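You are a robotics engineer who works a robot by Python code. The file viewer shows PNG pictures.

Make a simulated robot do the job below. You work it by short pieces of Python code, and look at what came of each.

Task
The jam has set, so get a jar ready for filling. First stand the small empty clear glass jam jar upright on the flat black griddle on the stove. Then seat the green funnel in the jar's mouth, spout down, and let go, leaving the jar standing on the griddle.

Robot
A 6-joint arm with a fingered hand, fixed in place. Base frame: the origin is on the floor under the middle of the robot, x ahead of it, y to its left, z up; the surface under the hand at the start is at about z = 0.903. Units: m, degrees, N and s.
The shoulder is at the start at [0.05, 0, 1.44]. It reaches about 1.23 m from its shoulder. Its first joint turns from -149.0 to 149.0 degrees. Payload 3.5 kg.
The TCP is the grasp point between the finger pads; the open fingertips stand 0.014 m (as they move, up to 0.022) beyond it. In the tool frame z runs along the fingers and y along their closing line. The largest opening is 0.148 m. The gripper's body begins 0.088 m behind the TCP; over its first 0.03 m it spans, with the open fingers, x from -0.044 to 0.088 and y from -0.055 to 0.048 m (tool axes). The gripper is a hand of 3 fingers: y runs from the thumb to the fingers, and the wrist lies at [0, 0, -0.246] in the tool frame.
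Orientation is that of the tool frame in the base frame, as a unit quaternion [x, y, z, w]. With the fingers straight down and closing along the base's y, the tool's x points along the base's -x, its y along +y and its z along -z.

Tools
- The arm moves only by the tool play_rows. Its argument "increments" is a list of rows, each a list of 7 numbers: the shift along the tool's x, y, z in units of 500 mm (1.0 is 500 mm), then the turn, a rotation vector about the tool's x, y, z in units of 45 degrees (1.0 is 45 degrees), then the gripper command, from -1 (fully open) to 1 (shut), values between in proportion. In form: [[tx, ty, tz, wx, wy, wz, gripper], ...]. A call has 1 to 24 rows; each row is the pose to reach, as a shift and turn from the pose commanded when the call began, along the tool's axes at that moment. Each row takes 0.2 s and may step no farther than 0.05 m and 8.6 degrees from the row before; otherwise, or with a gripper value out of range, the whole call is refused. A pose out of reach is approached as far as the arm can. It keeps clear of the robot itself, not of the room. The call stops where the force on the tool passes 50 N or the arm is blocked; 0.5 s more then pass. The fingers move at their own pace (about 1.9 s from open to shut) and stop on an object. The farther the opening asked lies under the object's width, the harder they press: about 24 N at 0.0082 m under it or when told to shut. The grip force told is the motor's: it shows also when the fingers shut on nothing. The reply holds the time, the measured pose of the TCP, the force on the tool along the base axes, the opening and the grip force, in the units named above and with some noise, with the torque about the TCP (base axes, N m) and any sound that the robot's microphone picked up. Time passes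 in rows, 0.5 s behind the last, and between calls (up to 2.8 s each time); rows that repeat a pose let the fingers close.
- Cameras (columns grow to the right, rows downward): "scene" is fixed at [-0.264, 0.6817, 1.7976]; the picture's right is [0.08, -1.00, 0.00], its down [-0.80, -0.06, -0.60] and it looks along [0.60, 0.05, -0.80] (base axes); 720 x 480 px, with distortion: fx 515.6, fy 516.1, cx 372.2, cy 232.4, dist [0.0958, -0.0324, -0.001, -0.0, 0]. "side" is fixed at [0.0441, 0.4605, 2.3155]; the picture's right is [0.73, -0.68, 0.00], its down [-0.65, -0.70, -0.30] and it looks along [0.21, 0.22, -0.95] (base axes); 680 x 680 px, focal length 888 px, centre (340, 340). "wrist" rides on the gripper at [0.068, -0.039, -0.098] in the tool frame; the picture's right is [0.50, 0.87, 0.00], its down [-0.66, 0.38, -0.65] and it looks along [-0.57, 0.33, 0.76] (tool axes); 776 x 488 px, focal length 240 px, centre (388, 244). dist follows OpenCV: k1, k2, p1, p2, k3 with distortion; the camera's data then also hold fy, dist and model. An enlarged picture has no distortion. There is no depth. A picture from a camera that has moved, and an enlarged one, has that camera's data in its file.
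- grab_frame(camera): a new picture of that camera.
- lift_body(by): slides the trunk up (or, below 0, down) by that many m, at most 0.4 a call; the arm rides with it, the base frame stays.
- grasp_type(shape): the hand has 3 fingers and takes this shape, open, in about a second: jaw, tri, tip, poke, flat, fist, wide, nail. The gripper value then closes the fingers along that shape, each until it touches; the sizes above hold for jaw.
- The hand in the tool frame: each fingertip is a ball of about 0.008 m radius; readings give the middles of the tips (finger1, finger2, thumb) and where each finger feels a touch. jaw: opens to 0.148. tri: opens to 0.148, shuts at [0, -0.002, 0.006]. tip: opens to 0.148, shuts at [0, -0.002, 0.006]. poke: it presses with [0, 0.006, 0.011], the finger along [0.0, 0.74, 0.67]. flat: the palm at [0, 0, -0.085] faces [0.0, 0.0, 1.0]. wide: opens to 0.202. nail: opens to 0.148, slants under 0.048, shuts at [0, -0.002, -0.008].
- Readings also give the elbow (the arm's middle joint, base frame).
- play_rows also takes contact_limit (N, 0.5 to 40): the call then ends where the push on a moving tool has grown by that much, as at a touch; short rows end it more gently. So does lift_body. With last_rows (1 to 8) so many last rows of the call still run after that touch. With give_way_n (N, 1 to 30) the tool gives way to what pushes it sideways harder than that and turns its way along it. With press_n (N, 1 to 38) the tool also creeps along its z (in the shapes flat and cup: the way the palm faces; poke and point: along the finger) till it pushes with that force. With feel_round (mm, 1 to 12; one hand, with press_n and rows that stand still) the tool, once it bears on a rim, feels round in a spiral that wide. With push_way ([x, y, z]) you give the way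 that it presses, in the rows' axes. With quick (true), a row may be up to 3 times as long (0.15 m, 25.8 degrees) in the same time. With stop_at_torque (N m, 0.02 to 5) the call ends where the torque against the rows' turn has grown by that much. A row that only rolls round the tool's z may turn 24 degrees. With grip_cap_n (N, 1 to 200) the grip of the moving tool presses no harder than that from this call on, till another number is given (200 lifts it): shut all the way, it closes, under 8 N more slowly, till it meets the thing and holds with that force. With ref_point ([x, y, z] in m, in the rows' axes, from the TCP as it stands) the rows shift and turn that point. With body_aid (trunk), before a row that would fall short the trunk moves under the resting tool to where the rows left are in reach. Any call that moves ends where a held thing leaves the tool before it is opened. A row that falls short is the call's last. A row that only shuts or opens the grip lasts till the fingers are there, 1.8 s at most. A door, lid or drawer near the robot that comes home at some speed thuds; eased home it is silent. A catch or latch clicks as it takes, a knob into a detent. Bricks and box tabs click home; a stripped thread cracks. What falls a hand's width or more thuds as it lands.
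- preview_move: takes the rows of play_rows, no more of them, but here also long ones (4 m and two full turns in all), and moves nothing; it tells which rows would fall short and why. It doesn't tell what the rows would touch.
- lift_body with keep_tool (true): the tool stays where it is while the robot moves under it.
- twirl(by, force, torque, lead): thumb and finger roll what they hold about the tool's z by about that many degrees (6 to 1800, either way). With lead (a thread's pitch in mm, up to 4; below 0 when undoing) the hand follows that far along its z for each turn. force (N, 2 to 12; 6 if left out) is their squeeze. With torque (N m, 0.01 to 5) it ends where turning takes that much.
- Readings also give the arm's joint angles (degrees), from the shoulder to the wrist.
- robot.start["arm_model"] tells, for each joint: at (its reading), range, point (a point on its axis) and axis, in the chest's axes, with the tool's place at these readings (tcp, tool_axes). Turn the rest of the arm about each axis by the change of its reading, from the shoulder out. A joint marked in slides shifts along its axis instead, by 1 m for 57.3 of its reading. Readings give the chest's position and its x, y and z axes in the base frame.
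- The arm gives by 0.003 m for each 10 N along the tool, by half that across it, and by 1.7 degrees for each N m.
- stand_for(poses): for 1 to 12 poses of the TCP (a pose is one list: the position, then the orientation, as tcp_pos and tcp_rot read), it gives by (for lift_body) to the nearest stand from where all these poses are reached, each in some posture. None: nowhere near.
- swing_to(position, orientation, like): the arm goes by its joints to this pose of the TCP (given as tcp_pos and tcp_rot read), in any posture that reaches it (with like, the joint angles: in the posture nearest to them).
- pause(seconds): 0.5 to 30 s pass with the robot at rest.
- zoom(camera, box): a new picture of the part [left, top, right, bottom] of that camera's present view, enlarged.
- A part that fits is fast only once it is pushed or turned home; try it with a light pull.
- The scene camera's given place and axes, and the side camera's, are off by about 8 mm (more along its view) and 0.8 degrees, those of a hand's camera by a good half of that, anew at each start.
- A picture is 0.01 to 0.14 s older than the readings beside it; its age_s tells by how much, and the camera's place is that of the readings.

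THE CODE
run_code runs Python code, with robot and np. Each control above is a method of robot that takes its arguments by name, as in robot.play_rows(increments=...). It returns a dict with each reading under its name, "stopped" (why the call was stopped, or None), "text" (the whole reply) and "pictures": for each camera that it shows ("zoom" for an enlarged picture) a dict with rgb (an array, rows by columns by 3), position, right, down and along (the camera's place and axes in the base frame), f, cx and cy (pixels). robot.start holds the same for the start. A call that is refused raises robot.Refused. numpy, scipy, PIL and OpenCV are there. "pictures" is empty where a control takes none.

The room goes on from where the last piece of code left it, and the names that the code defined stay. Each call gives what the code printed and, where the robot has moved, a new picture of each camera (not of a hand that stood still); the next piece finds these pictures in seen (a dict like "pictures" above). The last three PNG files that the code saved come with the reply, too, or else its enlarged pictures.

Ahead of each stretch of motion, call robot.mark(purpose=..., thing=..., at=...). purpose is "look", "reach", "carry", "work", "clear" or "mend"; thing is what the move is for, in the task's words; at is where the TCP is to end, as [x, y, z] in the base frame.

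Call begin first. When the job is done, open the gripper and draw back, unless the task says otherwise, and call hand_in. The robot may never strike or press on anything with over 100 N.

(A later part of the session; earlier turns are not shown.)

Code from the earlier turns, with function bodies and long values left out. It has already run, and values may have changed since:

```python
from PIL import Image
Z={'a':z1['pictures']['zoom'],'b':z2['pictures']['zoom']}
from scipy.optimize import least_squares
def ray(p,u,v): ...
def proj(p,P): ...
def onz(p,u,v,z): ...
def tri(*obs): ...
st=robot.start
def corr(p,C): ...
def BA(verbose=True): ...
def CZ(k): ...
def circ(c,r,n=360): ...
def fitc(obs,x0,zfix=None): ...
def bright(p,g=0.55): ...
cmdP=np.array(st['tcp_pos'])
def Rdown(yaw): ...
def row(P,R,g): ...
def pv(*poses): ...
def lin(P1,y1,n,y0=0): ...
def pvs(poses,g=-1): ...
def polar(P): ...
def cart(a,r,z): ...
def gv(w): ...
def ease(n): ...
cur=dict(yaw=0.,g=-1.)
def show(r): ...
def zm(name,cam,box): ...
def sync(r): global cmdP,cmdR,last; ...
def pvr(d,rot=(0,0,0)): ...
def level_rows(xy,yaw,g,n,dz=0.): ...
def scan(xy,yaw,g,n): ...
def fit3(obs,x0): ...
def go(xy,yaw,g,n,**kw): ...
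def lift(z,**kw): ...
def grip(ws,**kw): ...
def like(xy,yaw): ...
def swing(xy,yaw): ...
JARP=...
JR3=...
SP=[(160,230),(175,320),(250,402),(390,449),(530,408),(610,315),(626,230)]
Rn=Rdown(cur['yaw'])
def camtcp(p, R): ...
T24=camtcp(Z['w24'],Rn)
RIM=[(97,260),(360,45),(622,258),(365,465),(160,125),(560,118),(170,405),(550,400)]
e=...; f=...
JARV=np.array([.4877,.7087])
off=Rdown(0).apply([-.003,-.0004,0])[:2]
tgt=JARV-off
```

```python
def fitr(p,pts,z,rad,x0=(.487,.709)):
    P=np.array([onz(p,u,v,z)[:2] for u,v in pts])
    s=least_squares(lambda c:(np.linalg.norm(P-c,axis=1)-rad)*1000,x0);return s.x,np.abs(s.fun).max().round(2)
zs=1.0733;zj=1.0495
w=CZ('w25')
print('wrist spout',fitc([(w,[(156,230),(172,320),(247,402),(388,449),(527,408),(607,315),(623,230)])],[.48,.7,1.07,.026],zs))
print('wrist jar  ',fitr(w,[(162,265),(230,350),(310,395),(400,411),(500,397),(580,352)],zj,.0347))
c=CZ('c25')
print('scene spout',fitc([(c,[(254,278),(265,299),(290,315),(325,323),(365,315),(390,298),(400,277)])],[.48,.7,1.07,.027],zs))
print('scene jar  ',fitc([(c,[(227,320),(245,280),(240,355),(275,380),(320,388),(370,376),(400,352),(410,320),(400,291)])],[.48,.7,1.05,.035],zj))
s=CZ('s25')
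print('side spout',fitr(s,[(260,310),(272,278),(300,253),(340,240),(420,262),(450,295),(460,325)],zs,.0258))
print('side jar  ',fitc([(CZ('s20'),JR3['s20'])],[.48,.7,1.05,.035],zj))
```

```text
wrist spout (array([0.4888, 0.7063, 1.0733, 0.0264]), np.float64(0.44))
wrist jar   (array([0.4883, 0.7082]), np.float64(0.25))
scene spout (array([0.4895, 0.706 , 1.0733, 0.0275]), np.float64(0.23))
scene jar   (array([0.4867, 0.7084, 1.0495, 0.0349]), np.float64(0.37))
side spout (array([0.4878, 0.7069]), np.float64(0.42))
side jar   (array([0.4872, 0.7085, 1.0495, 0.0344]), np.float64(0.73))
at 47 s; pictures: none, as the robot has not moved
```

```python
r=lift(1.078,contact_limit=2.5)
zm('w26','wrist',[200,80,600,332]);zm('c26','scene',[305,120,455,220]);zm('s26','side',[385,225,500,340])
```

```text
t: 50.6
tcp_pos: [0.4846, 0.7087, 1.091]
tcp_rot: [0.0, 1.0, -0.002, 0.001]
ft_force: [0.4, -0.3, 0.2]
ft_torque: [0.01, 0.04, -0.02]
grip_width: 0.1067
grip_force: 8.6
shape: jaw
fingertips: [[0.051, 0.0285, 0.0061], [-0.0536, 0.0305, 0.0063], [-0.0003, -0.0624, 0.0077]]
touch: [[0.047, 0.0265, -0.0002], [-0.0506, 0.0286, -0.0015], [0.0007, -0.0581, -0.0135]]
joint angles: [-58.6, 0.0, 11.3, 11.2, -0.2, -90.1, -31.4]
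elbow: [0.4328, 0.6232, 1.3364]
trunk travel left (down, up): [-0.851, 0.119]
chest position: [0.0001, -0.0002, 1.336]
chest axes: [[1.0, 0.0, 0.0], [0.0, 1.0, -0.0001], [0.0, 0.0001, 1.0]]
stopped: the force on the tool changed by as much as was asked; the commanded pose is now the measured one
at 51 s; pictures: scene, wrist, side, 307_zoom.png, 308_zoom.png, 309_zoom.png
```

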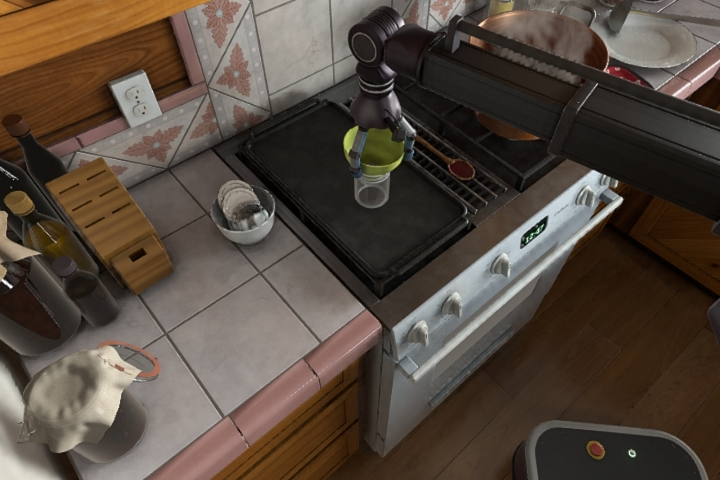

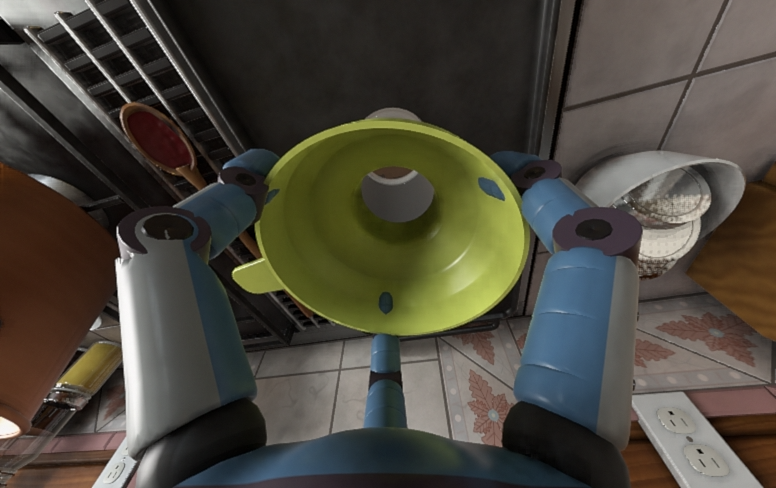

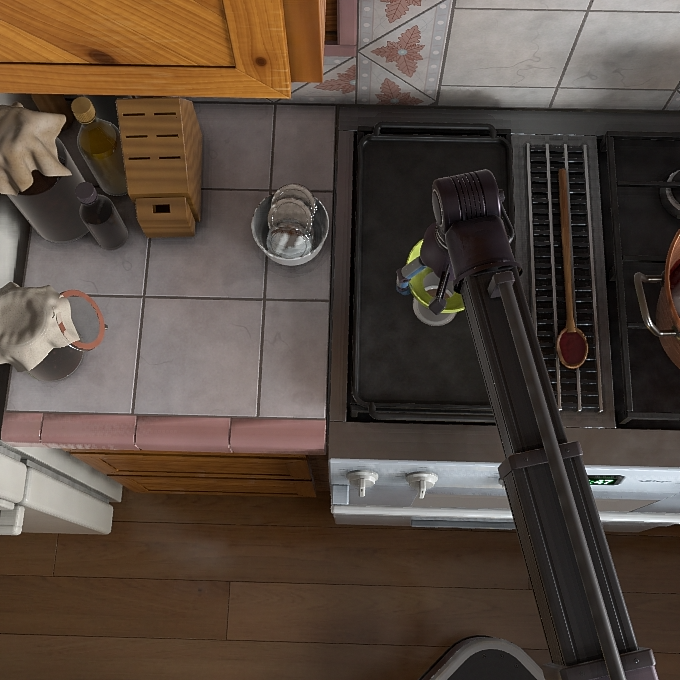

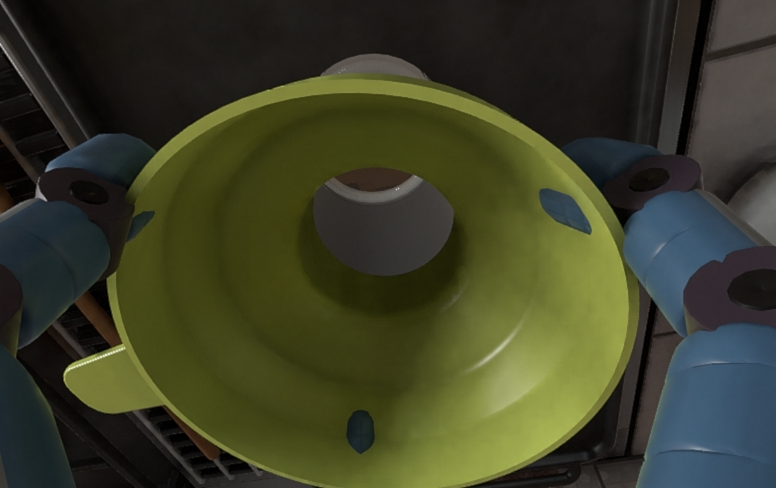

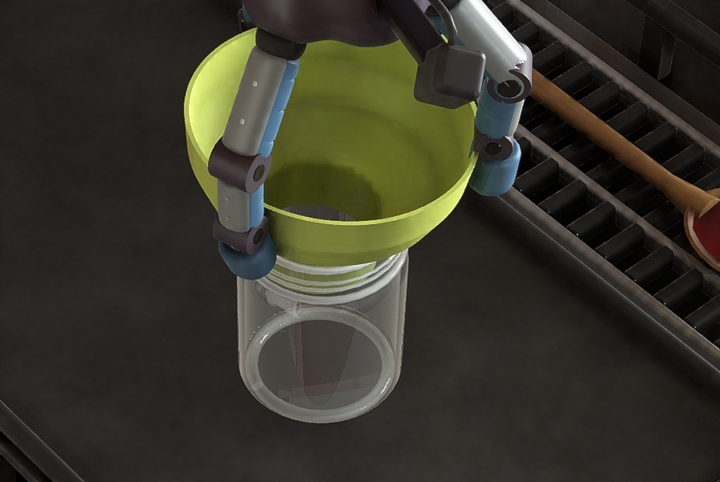

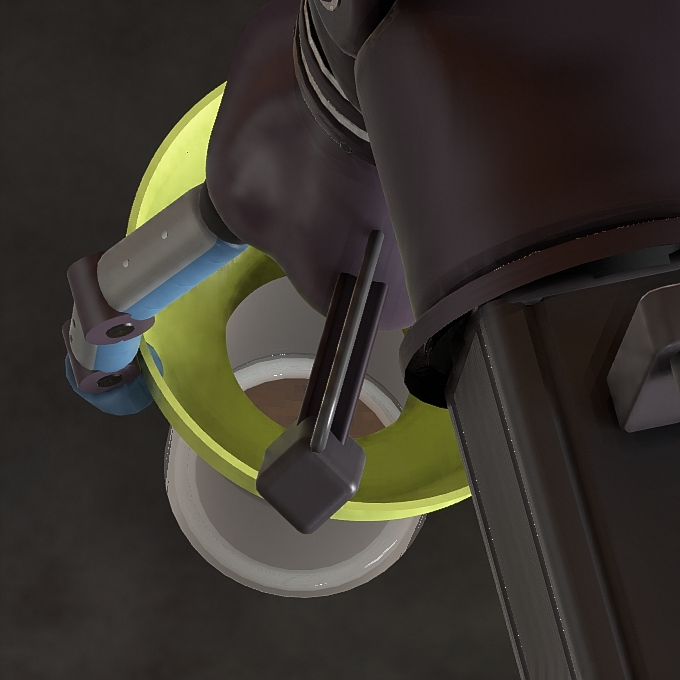

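```python
obs=[(CZ('w26'),np.array([(108,285),(375,78),(638,300),(175,140),(580,150),(165,405),(560,435),(260,472),(480,474)],float)),
     (CZ('c26'),np.array([(185,105),(200,62),(240,33),(200,160),(290,218),(345,226),(410,213),(455,186),(476,150)],float)),
     (CZ('s26'),np.array([(128,235),(155,155),(220,85),(150,370),(200,445),(255,485),(400,509),(465,490)],float))]
x,e,_=fit3(obs,[.487,.712,1.105,0,0,.06]);print('funnel rim',x[:3],np.degrees(x[3:5]),x[5],e)
print('jar bottom before',fitc([(CZ('s25'),[(173,490),(200,560),(315,612),(400,580),(250,598)]),(CZ('c18'),[(250,335),(280,375),(340,394),(400,378),(428,335)])],[.48,.7,.95,.037],.9525))
print('jar bottom side',fitc([(CZ('s26'),[(165,475),(192,548),(303,597),(390,567),(240,584)])],[.48,.7,.95,.037],.9525))
print('jar bottom scene',fitc([(CZ('c26'),[(239,370),(265,406),(320,423),(375,408),(401,370)])],[.48,.7,.95,.037],.9525))
```

```text
funnel rim [0.4879 0.7102 1.1052] [ 3.0206 -0.914 ] 0.059814042527811535 6.072890386003937
jar bottom before (array([0.4889, 0.709 , 0.9525, 0.0365]), np.float64(1.04))
jar bottom side (array([0.4899, 0.714 , 0.9525, 0.0367]), np.float64(0.35))
jar bottom scene (array([0.4915, 0.7132, 0.9525, 0.0371]), np.float64(0.17))
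at 51 s; pictures: none, as the robot has not moved
```

```python
robot.mark(purpose='clear',thing='green funnel',at=[float(cmdP[0]),float(cmdP[1]),1.2])
r=grip([.116,.13,.148])
zm('w27','wrist',[200,80,600,332])
if 'touch' not in r:
    r=lift(1.2)
    zm('w28','wrist',[240,60,540,249]);zm('c28','scene',[305,120,455,220]);zm('s28','side',[385,225,500,340])
```

```text
t: 53.2
tcp_pos: [0.4846, 0.7087, 1.0908]
tcp_rot: [0.0, 1.0, -0.002, 0.001]
ft_force: [0.1, 0.3, -0.6]
mean force: [0.01, -0.08, -0.22]
ft_torque: [0.0, -0.01, -0.04]
grip_width: 0.1479
grip_force: 0.1
shape: jaw
fingertips: [[0.0711, 0.0408, 0.0063], [-0.0718, 0.0411, 0.006], [-0.0008, -0.0817, 0.0059]]
joint angles: [-58.6, 0.0, 11.3, 11.2, -0.2, -90.1, -31.4]
elbow: [0.4308, 0.6225, 1.3367]
joints allow a turn about the tool's z of: [200.0, -140.0]
trunk travel left (down, up): [-0.851, 0.119]
chest position: [-0.0, -0.0002, 1.3359]
chest axes: [[1.0, 0.0, 0.0], [0.0, 1.0, -0.0002], [0.0, 0.0002, 1.0]]
t: 54.9
tcp_pos: [0.4857, 0.7084, 1.2004]
tcp_rot: [0.0, 1.0, -0.002, 0.001]
ft_force: [0.7, 0.6, 0.6]
ft_torque: [0.03, 0.02, -0.02]
grip_width: 0.1479
grip_force: 0.1
shape: jaw
fingertips: [[0.0711, 0.0408, 0.0063], [-0.0718, 0.0411, 0.006], [-0.0008, -0.0817, 0.0059]]
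joint angles: [-58.6, 0.0, 11.3, 11.2, -0.2, -90.1, -31.4]
elbow: [0.4313, 0.6281, 1.4455]
trunk travel left (down, up): [-0.96, 0.01]
chest position: [0.0009, -0.0002, 1.4458]
chest axes: [[1.0, 0.0, 0.0001], [0.0, 1.0, 0.0], [-0.0001, 0.0, 1.0]]
at 55 s; pictures: scene, wrist, side, 314_zoom.png, 315_zoom.png, 316_zoom.png
```

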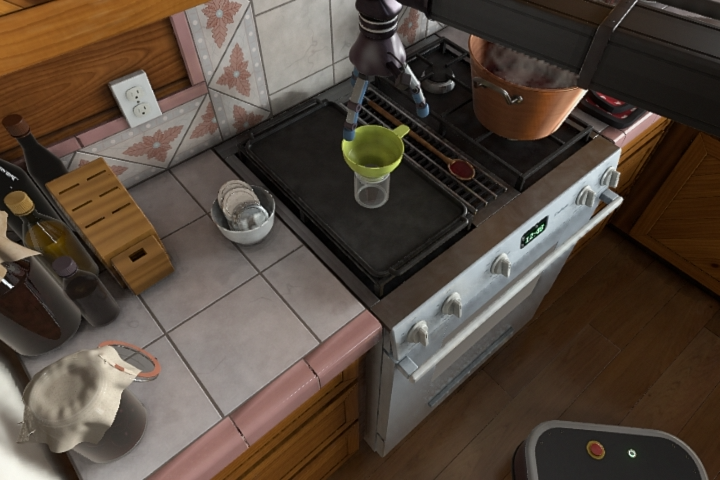

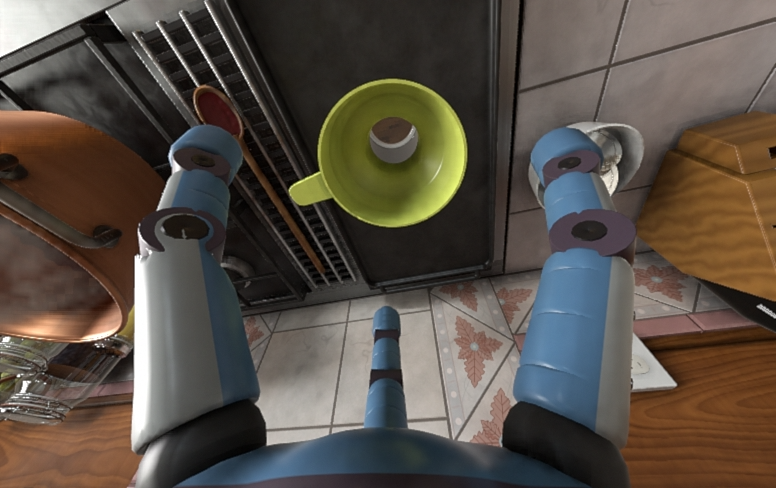

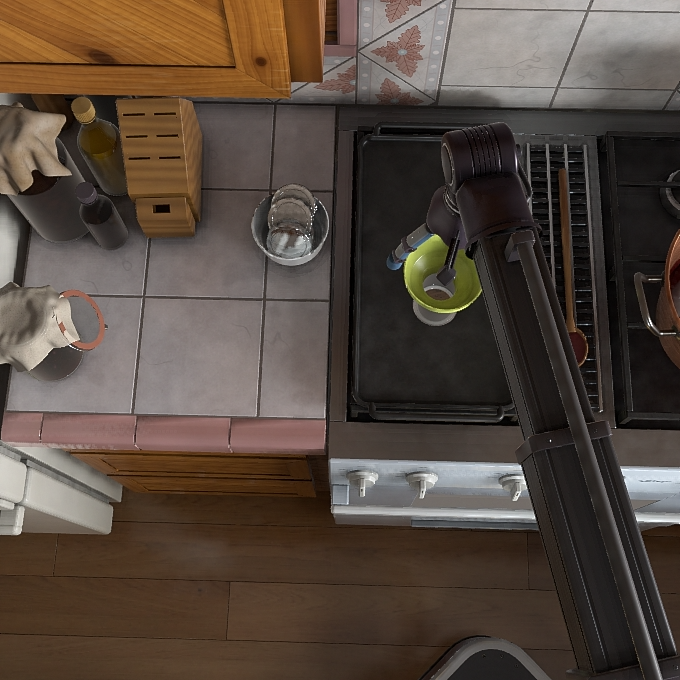

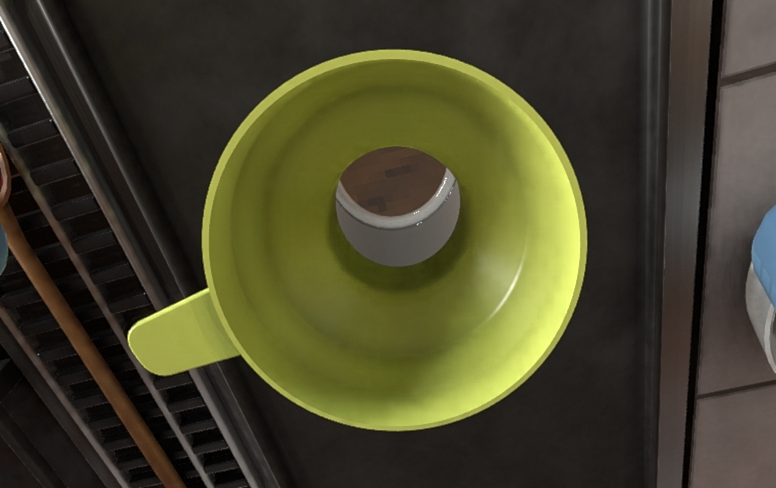

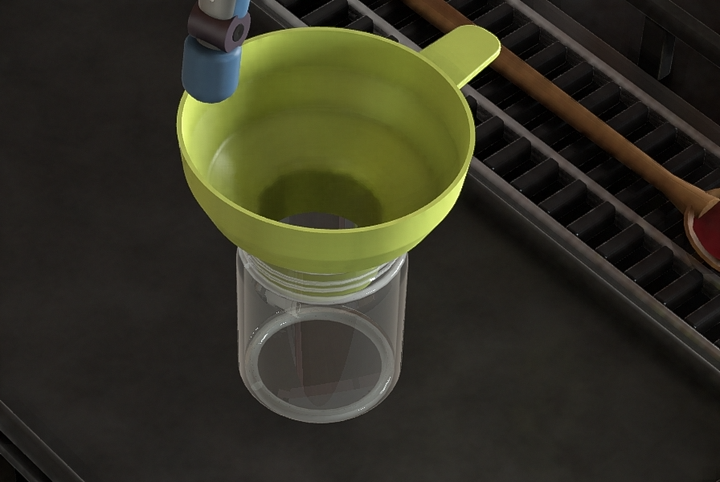

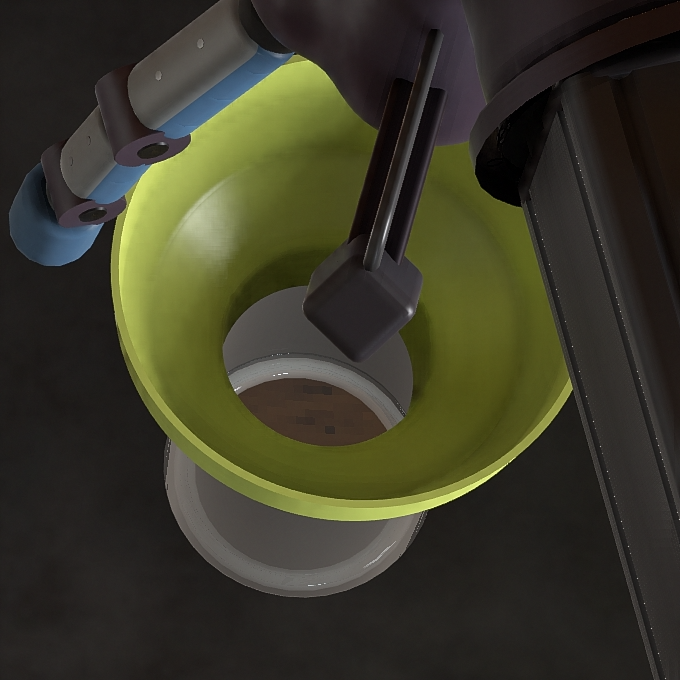

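```python
obs=[(CZ('w28'),np.array([(202,240),(395,50),(587,240),(395,431),(258,105),(532,105),(260,376),(530,375)],float)),
     (CZ('c28'),np.array([(177,125),(320,27),(400,43),(455,85),(474,135),(440,198),(330,234),(250,218),(200,180),(260,35)],float)),
     (CZ('s28'),np.array([(111,270),(125,345),(170,425),(250,483),(350,507),(450,490),(520,445),(565,385)],float))]
x,e,_=fit3(obs,[.487,.712,1.105,0,0,.06]);print('funnel rim',x[:3],np.degrees(x[3:5]),x[5],e)
print('jar bottom',fitc([(CZ('s28'),[(165,475),(192,548),(303,597),(390,567),(240,584)]),(CZ('c28'),[(239,370),(265,406),(320,423),(375,408),(401,370)])],[.48,.7,.95,.037],.9525))
A=st['pictures']['side']['rgb'];B=seen['side']['rgb']
Image.fromarray(np.hstack([A[80:460,:345],B[80:460,:345]])).resize((1380,760)).save('cmp.png')
```

```text
funnel rim [0.4883 0.7136 1.1   ] [ 2.0306 -0.6286] 0.0602017352356533 4.271275308829383
jar bottom (array([0.4903, 0.7135, 0.9525, 0.0367]), np.float64(0.96))
at 55 s; pictures: cmp.png
```

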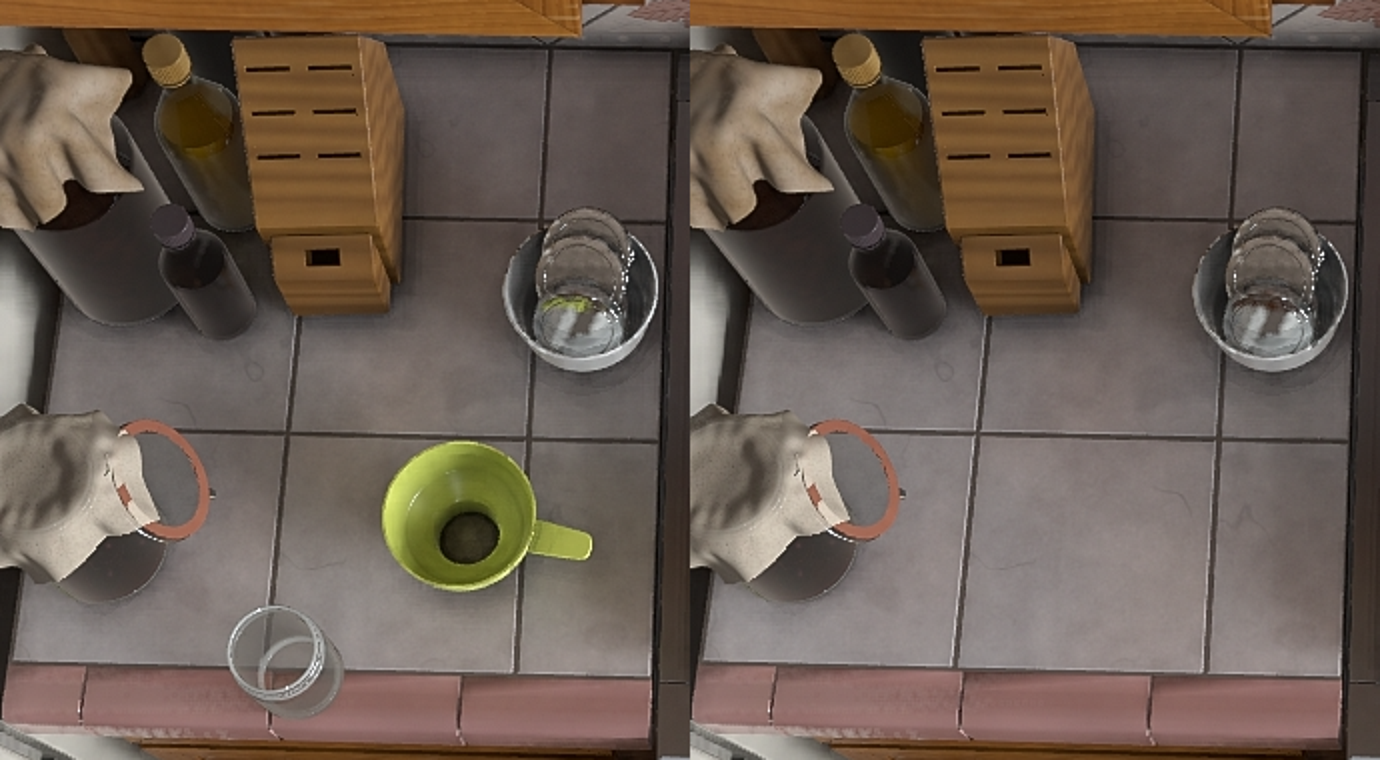

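Request:
hand_in()

```text
Handed in.
```

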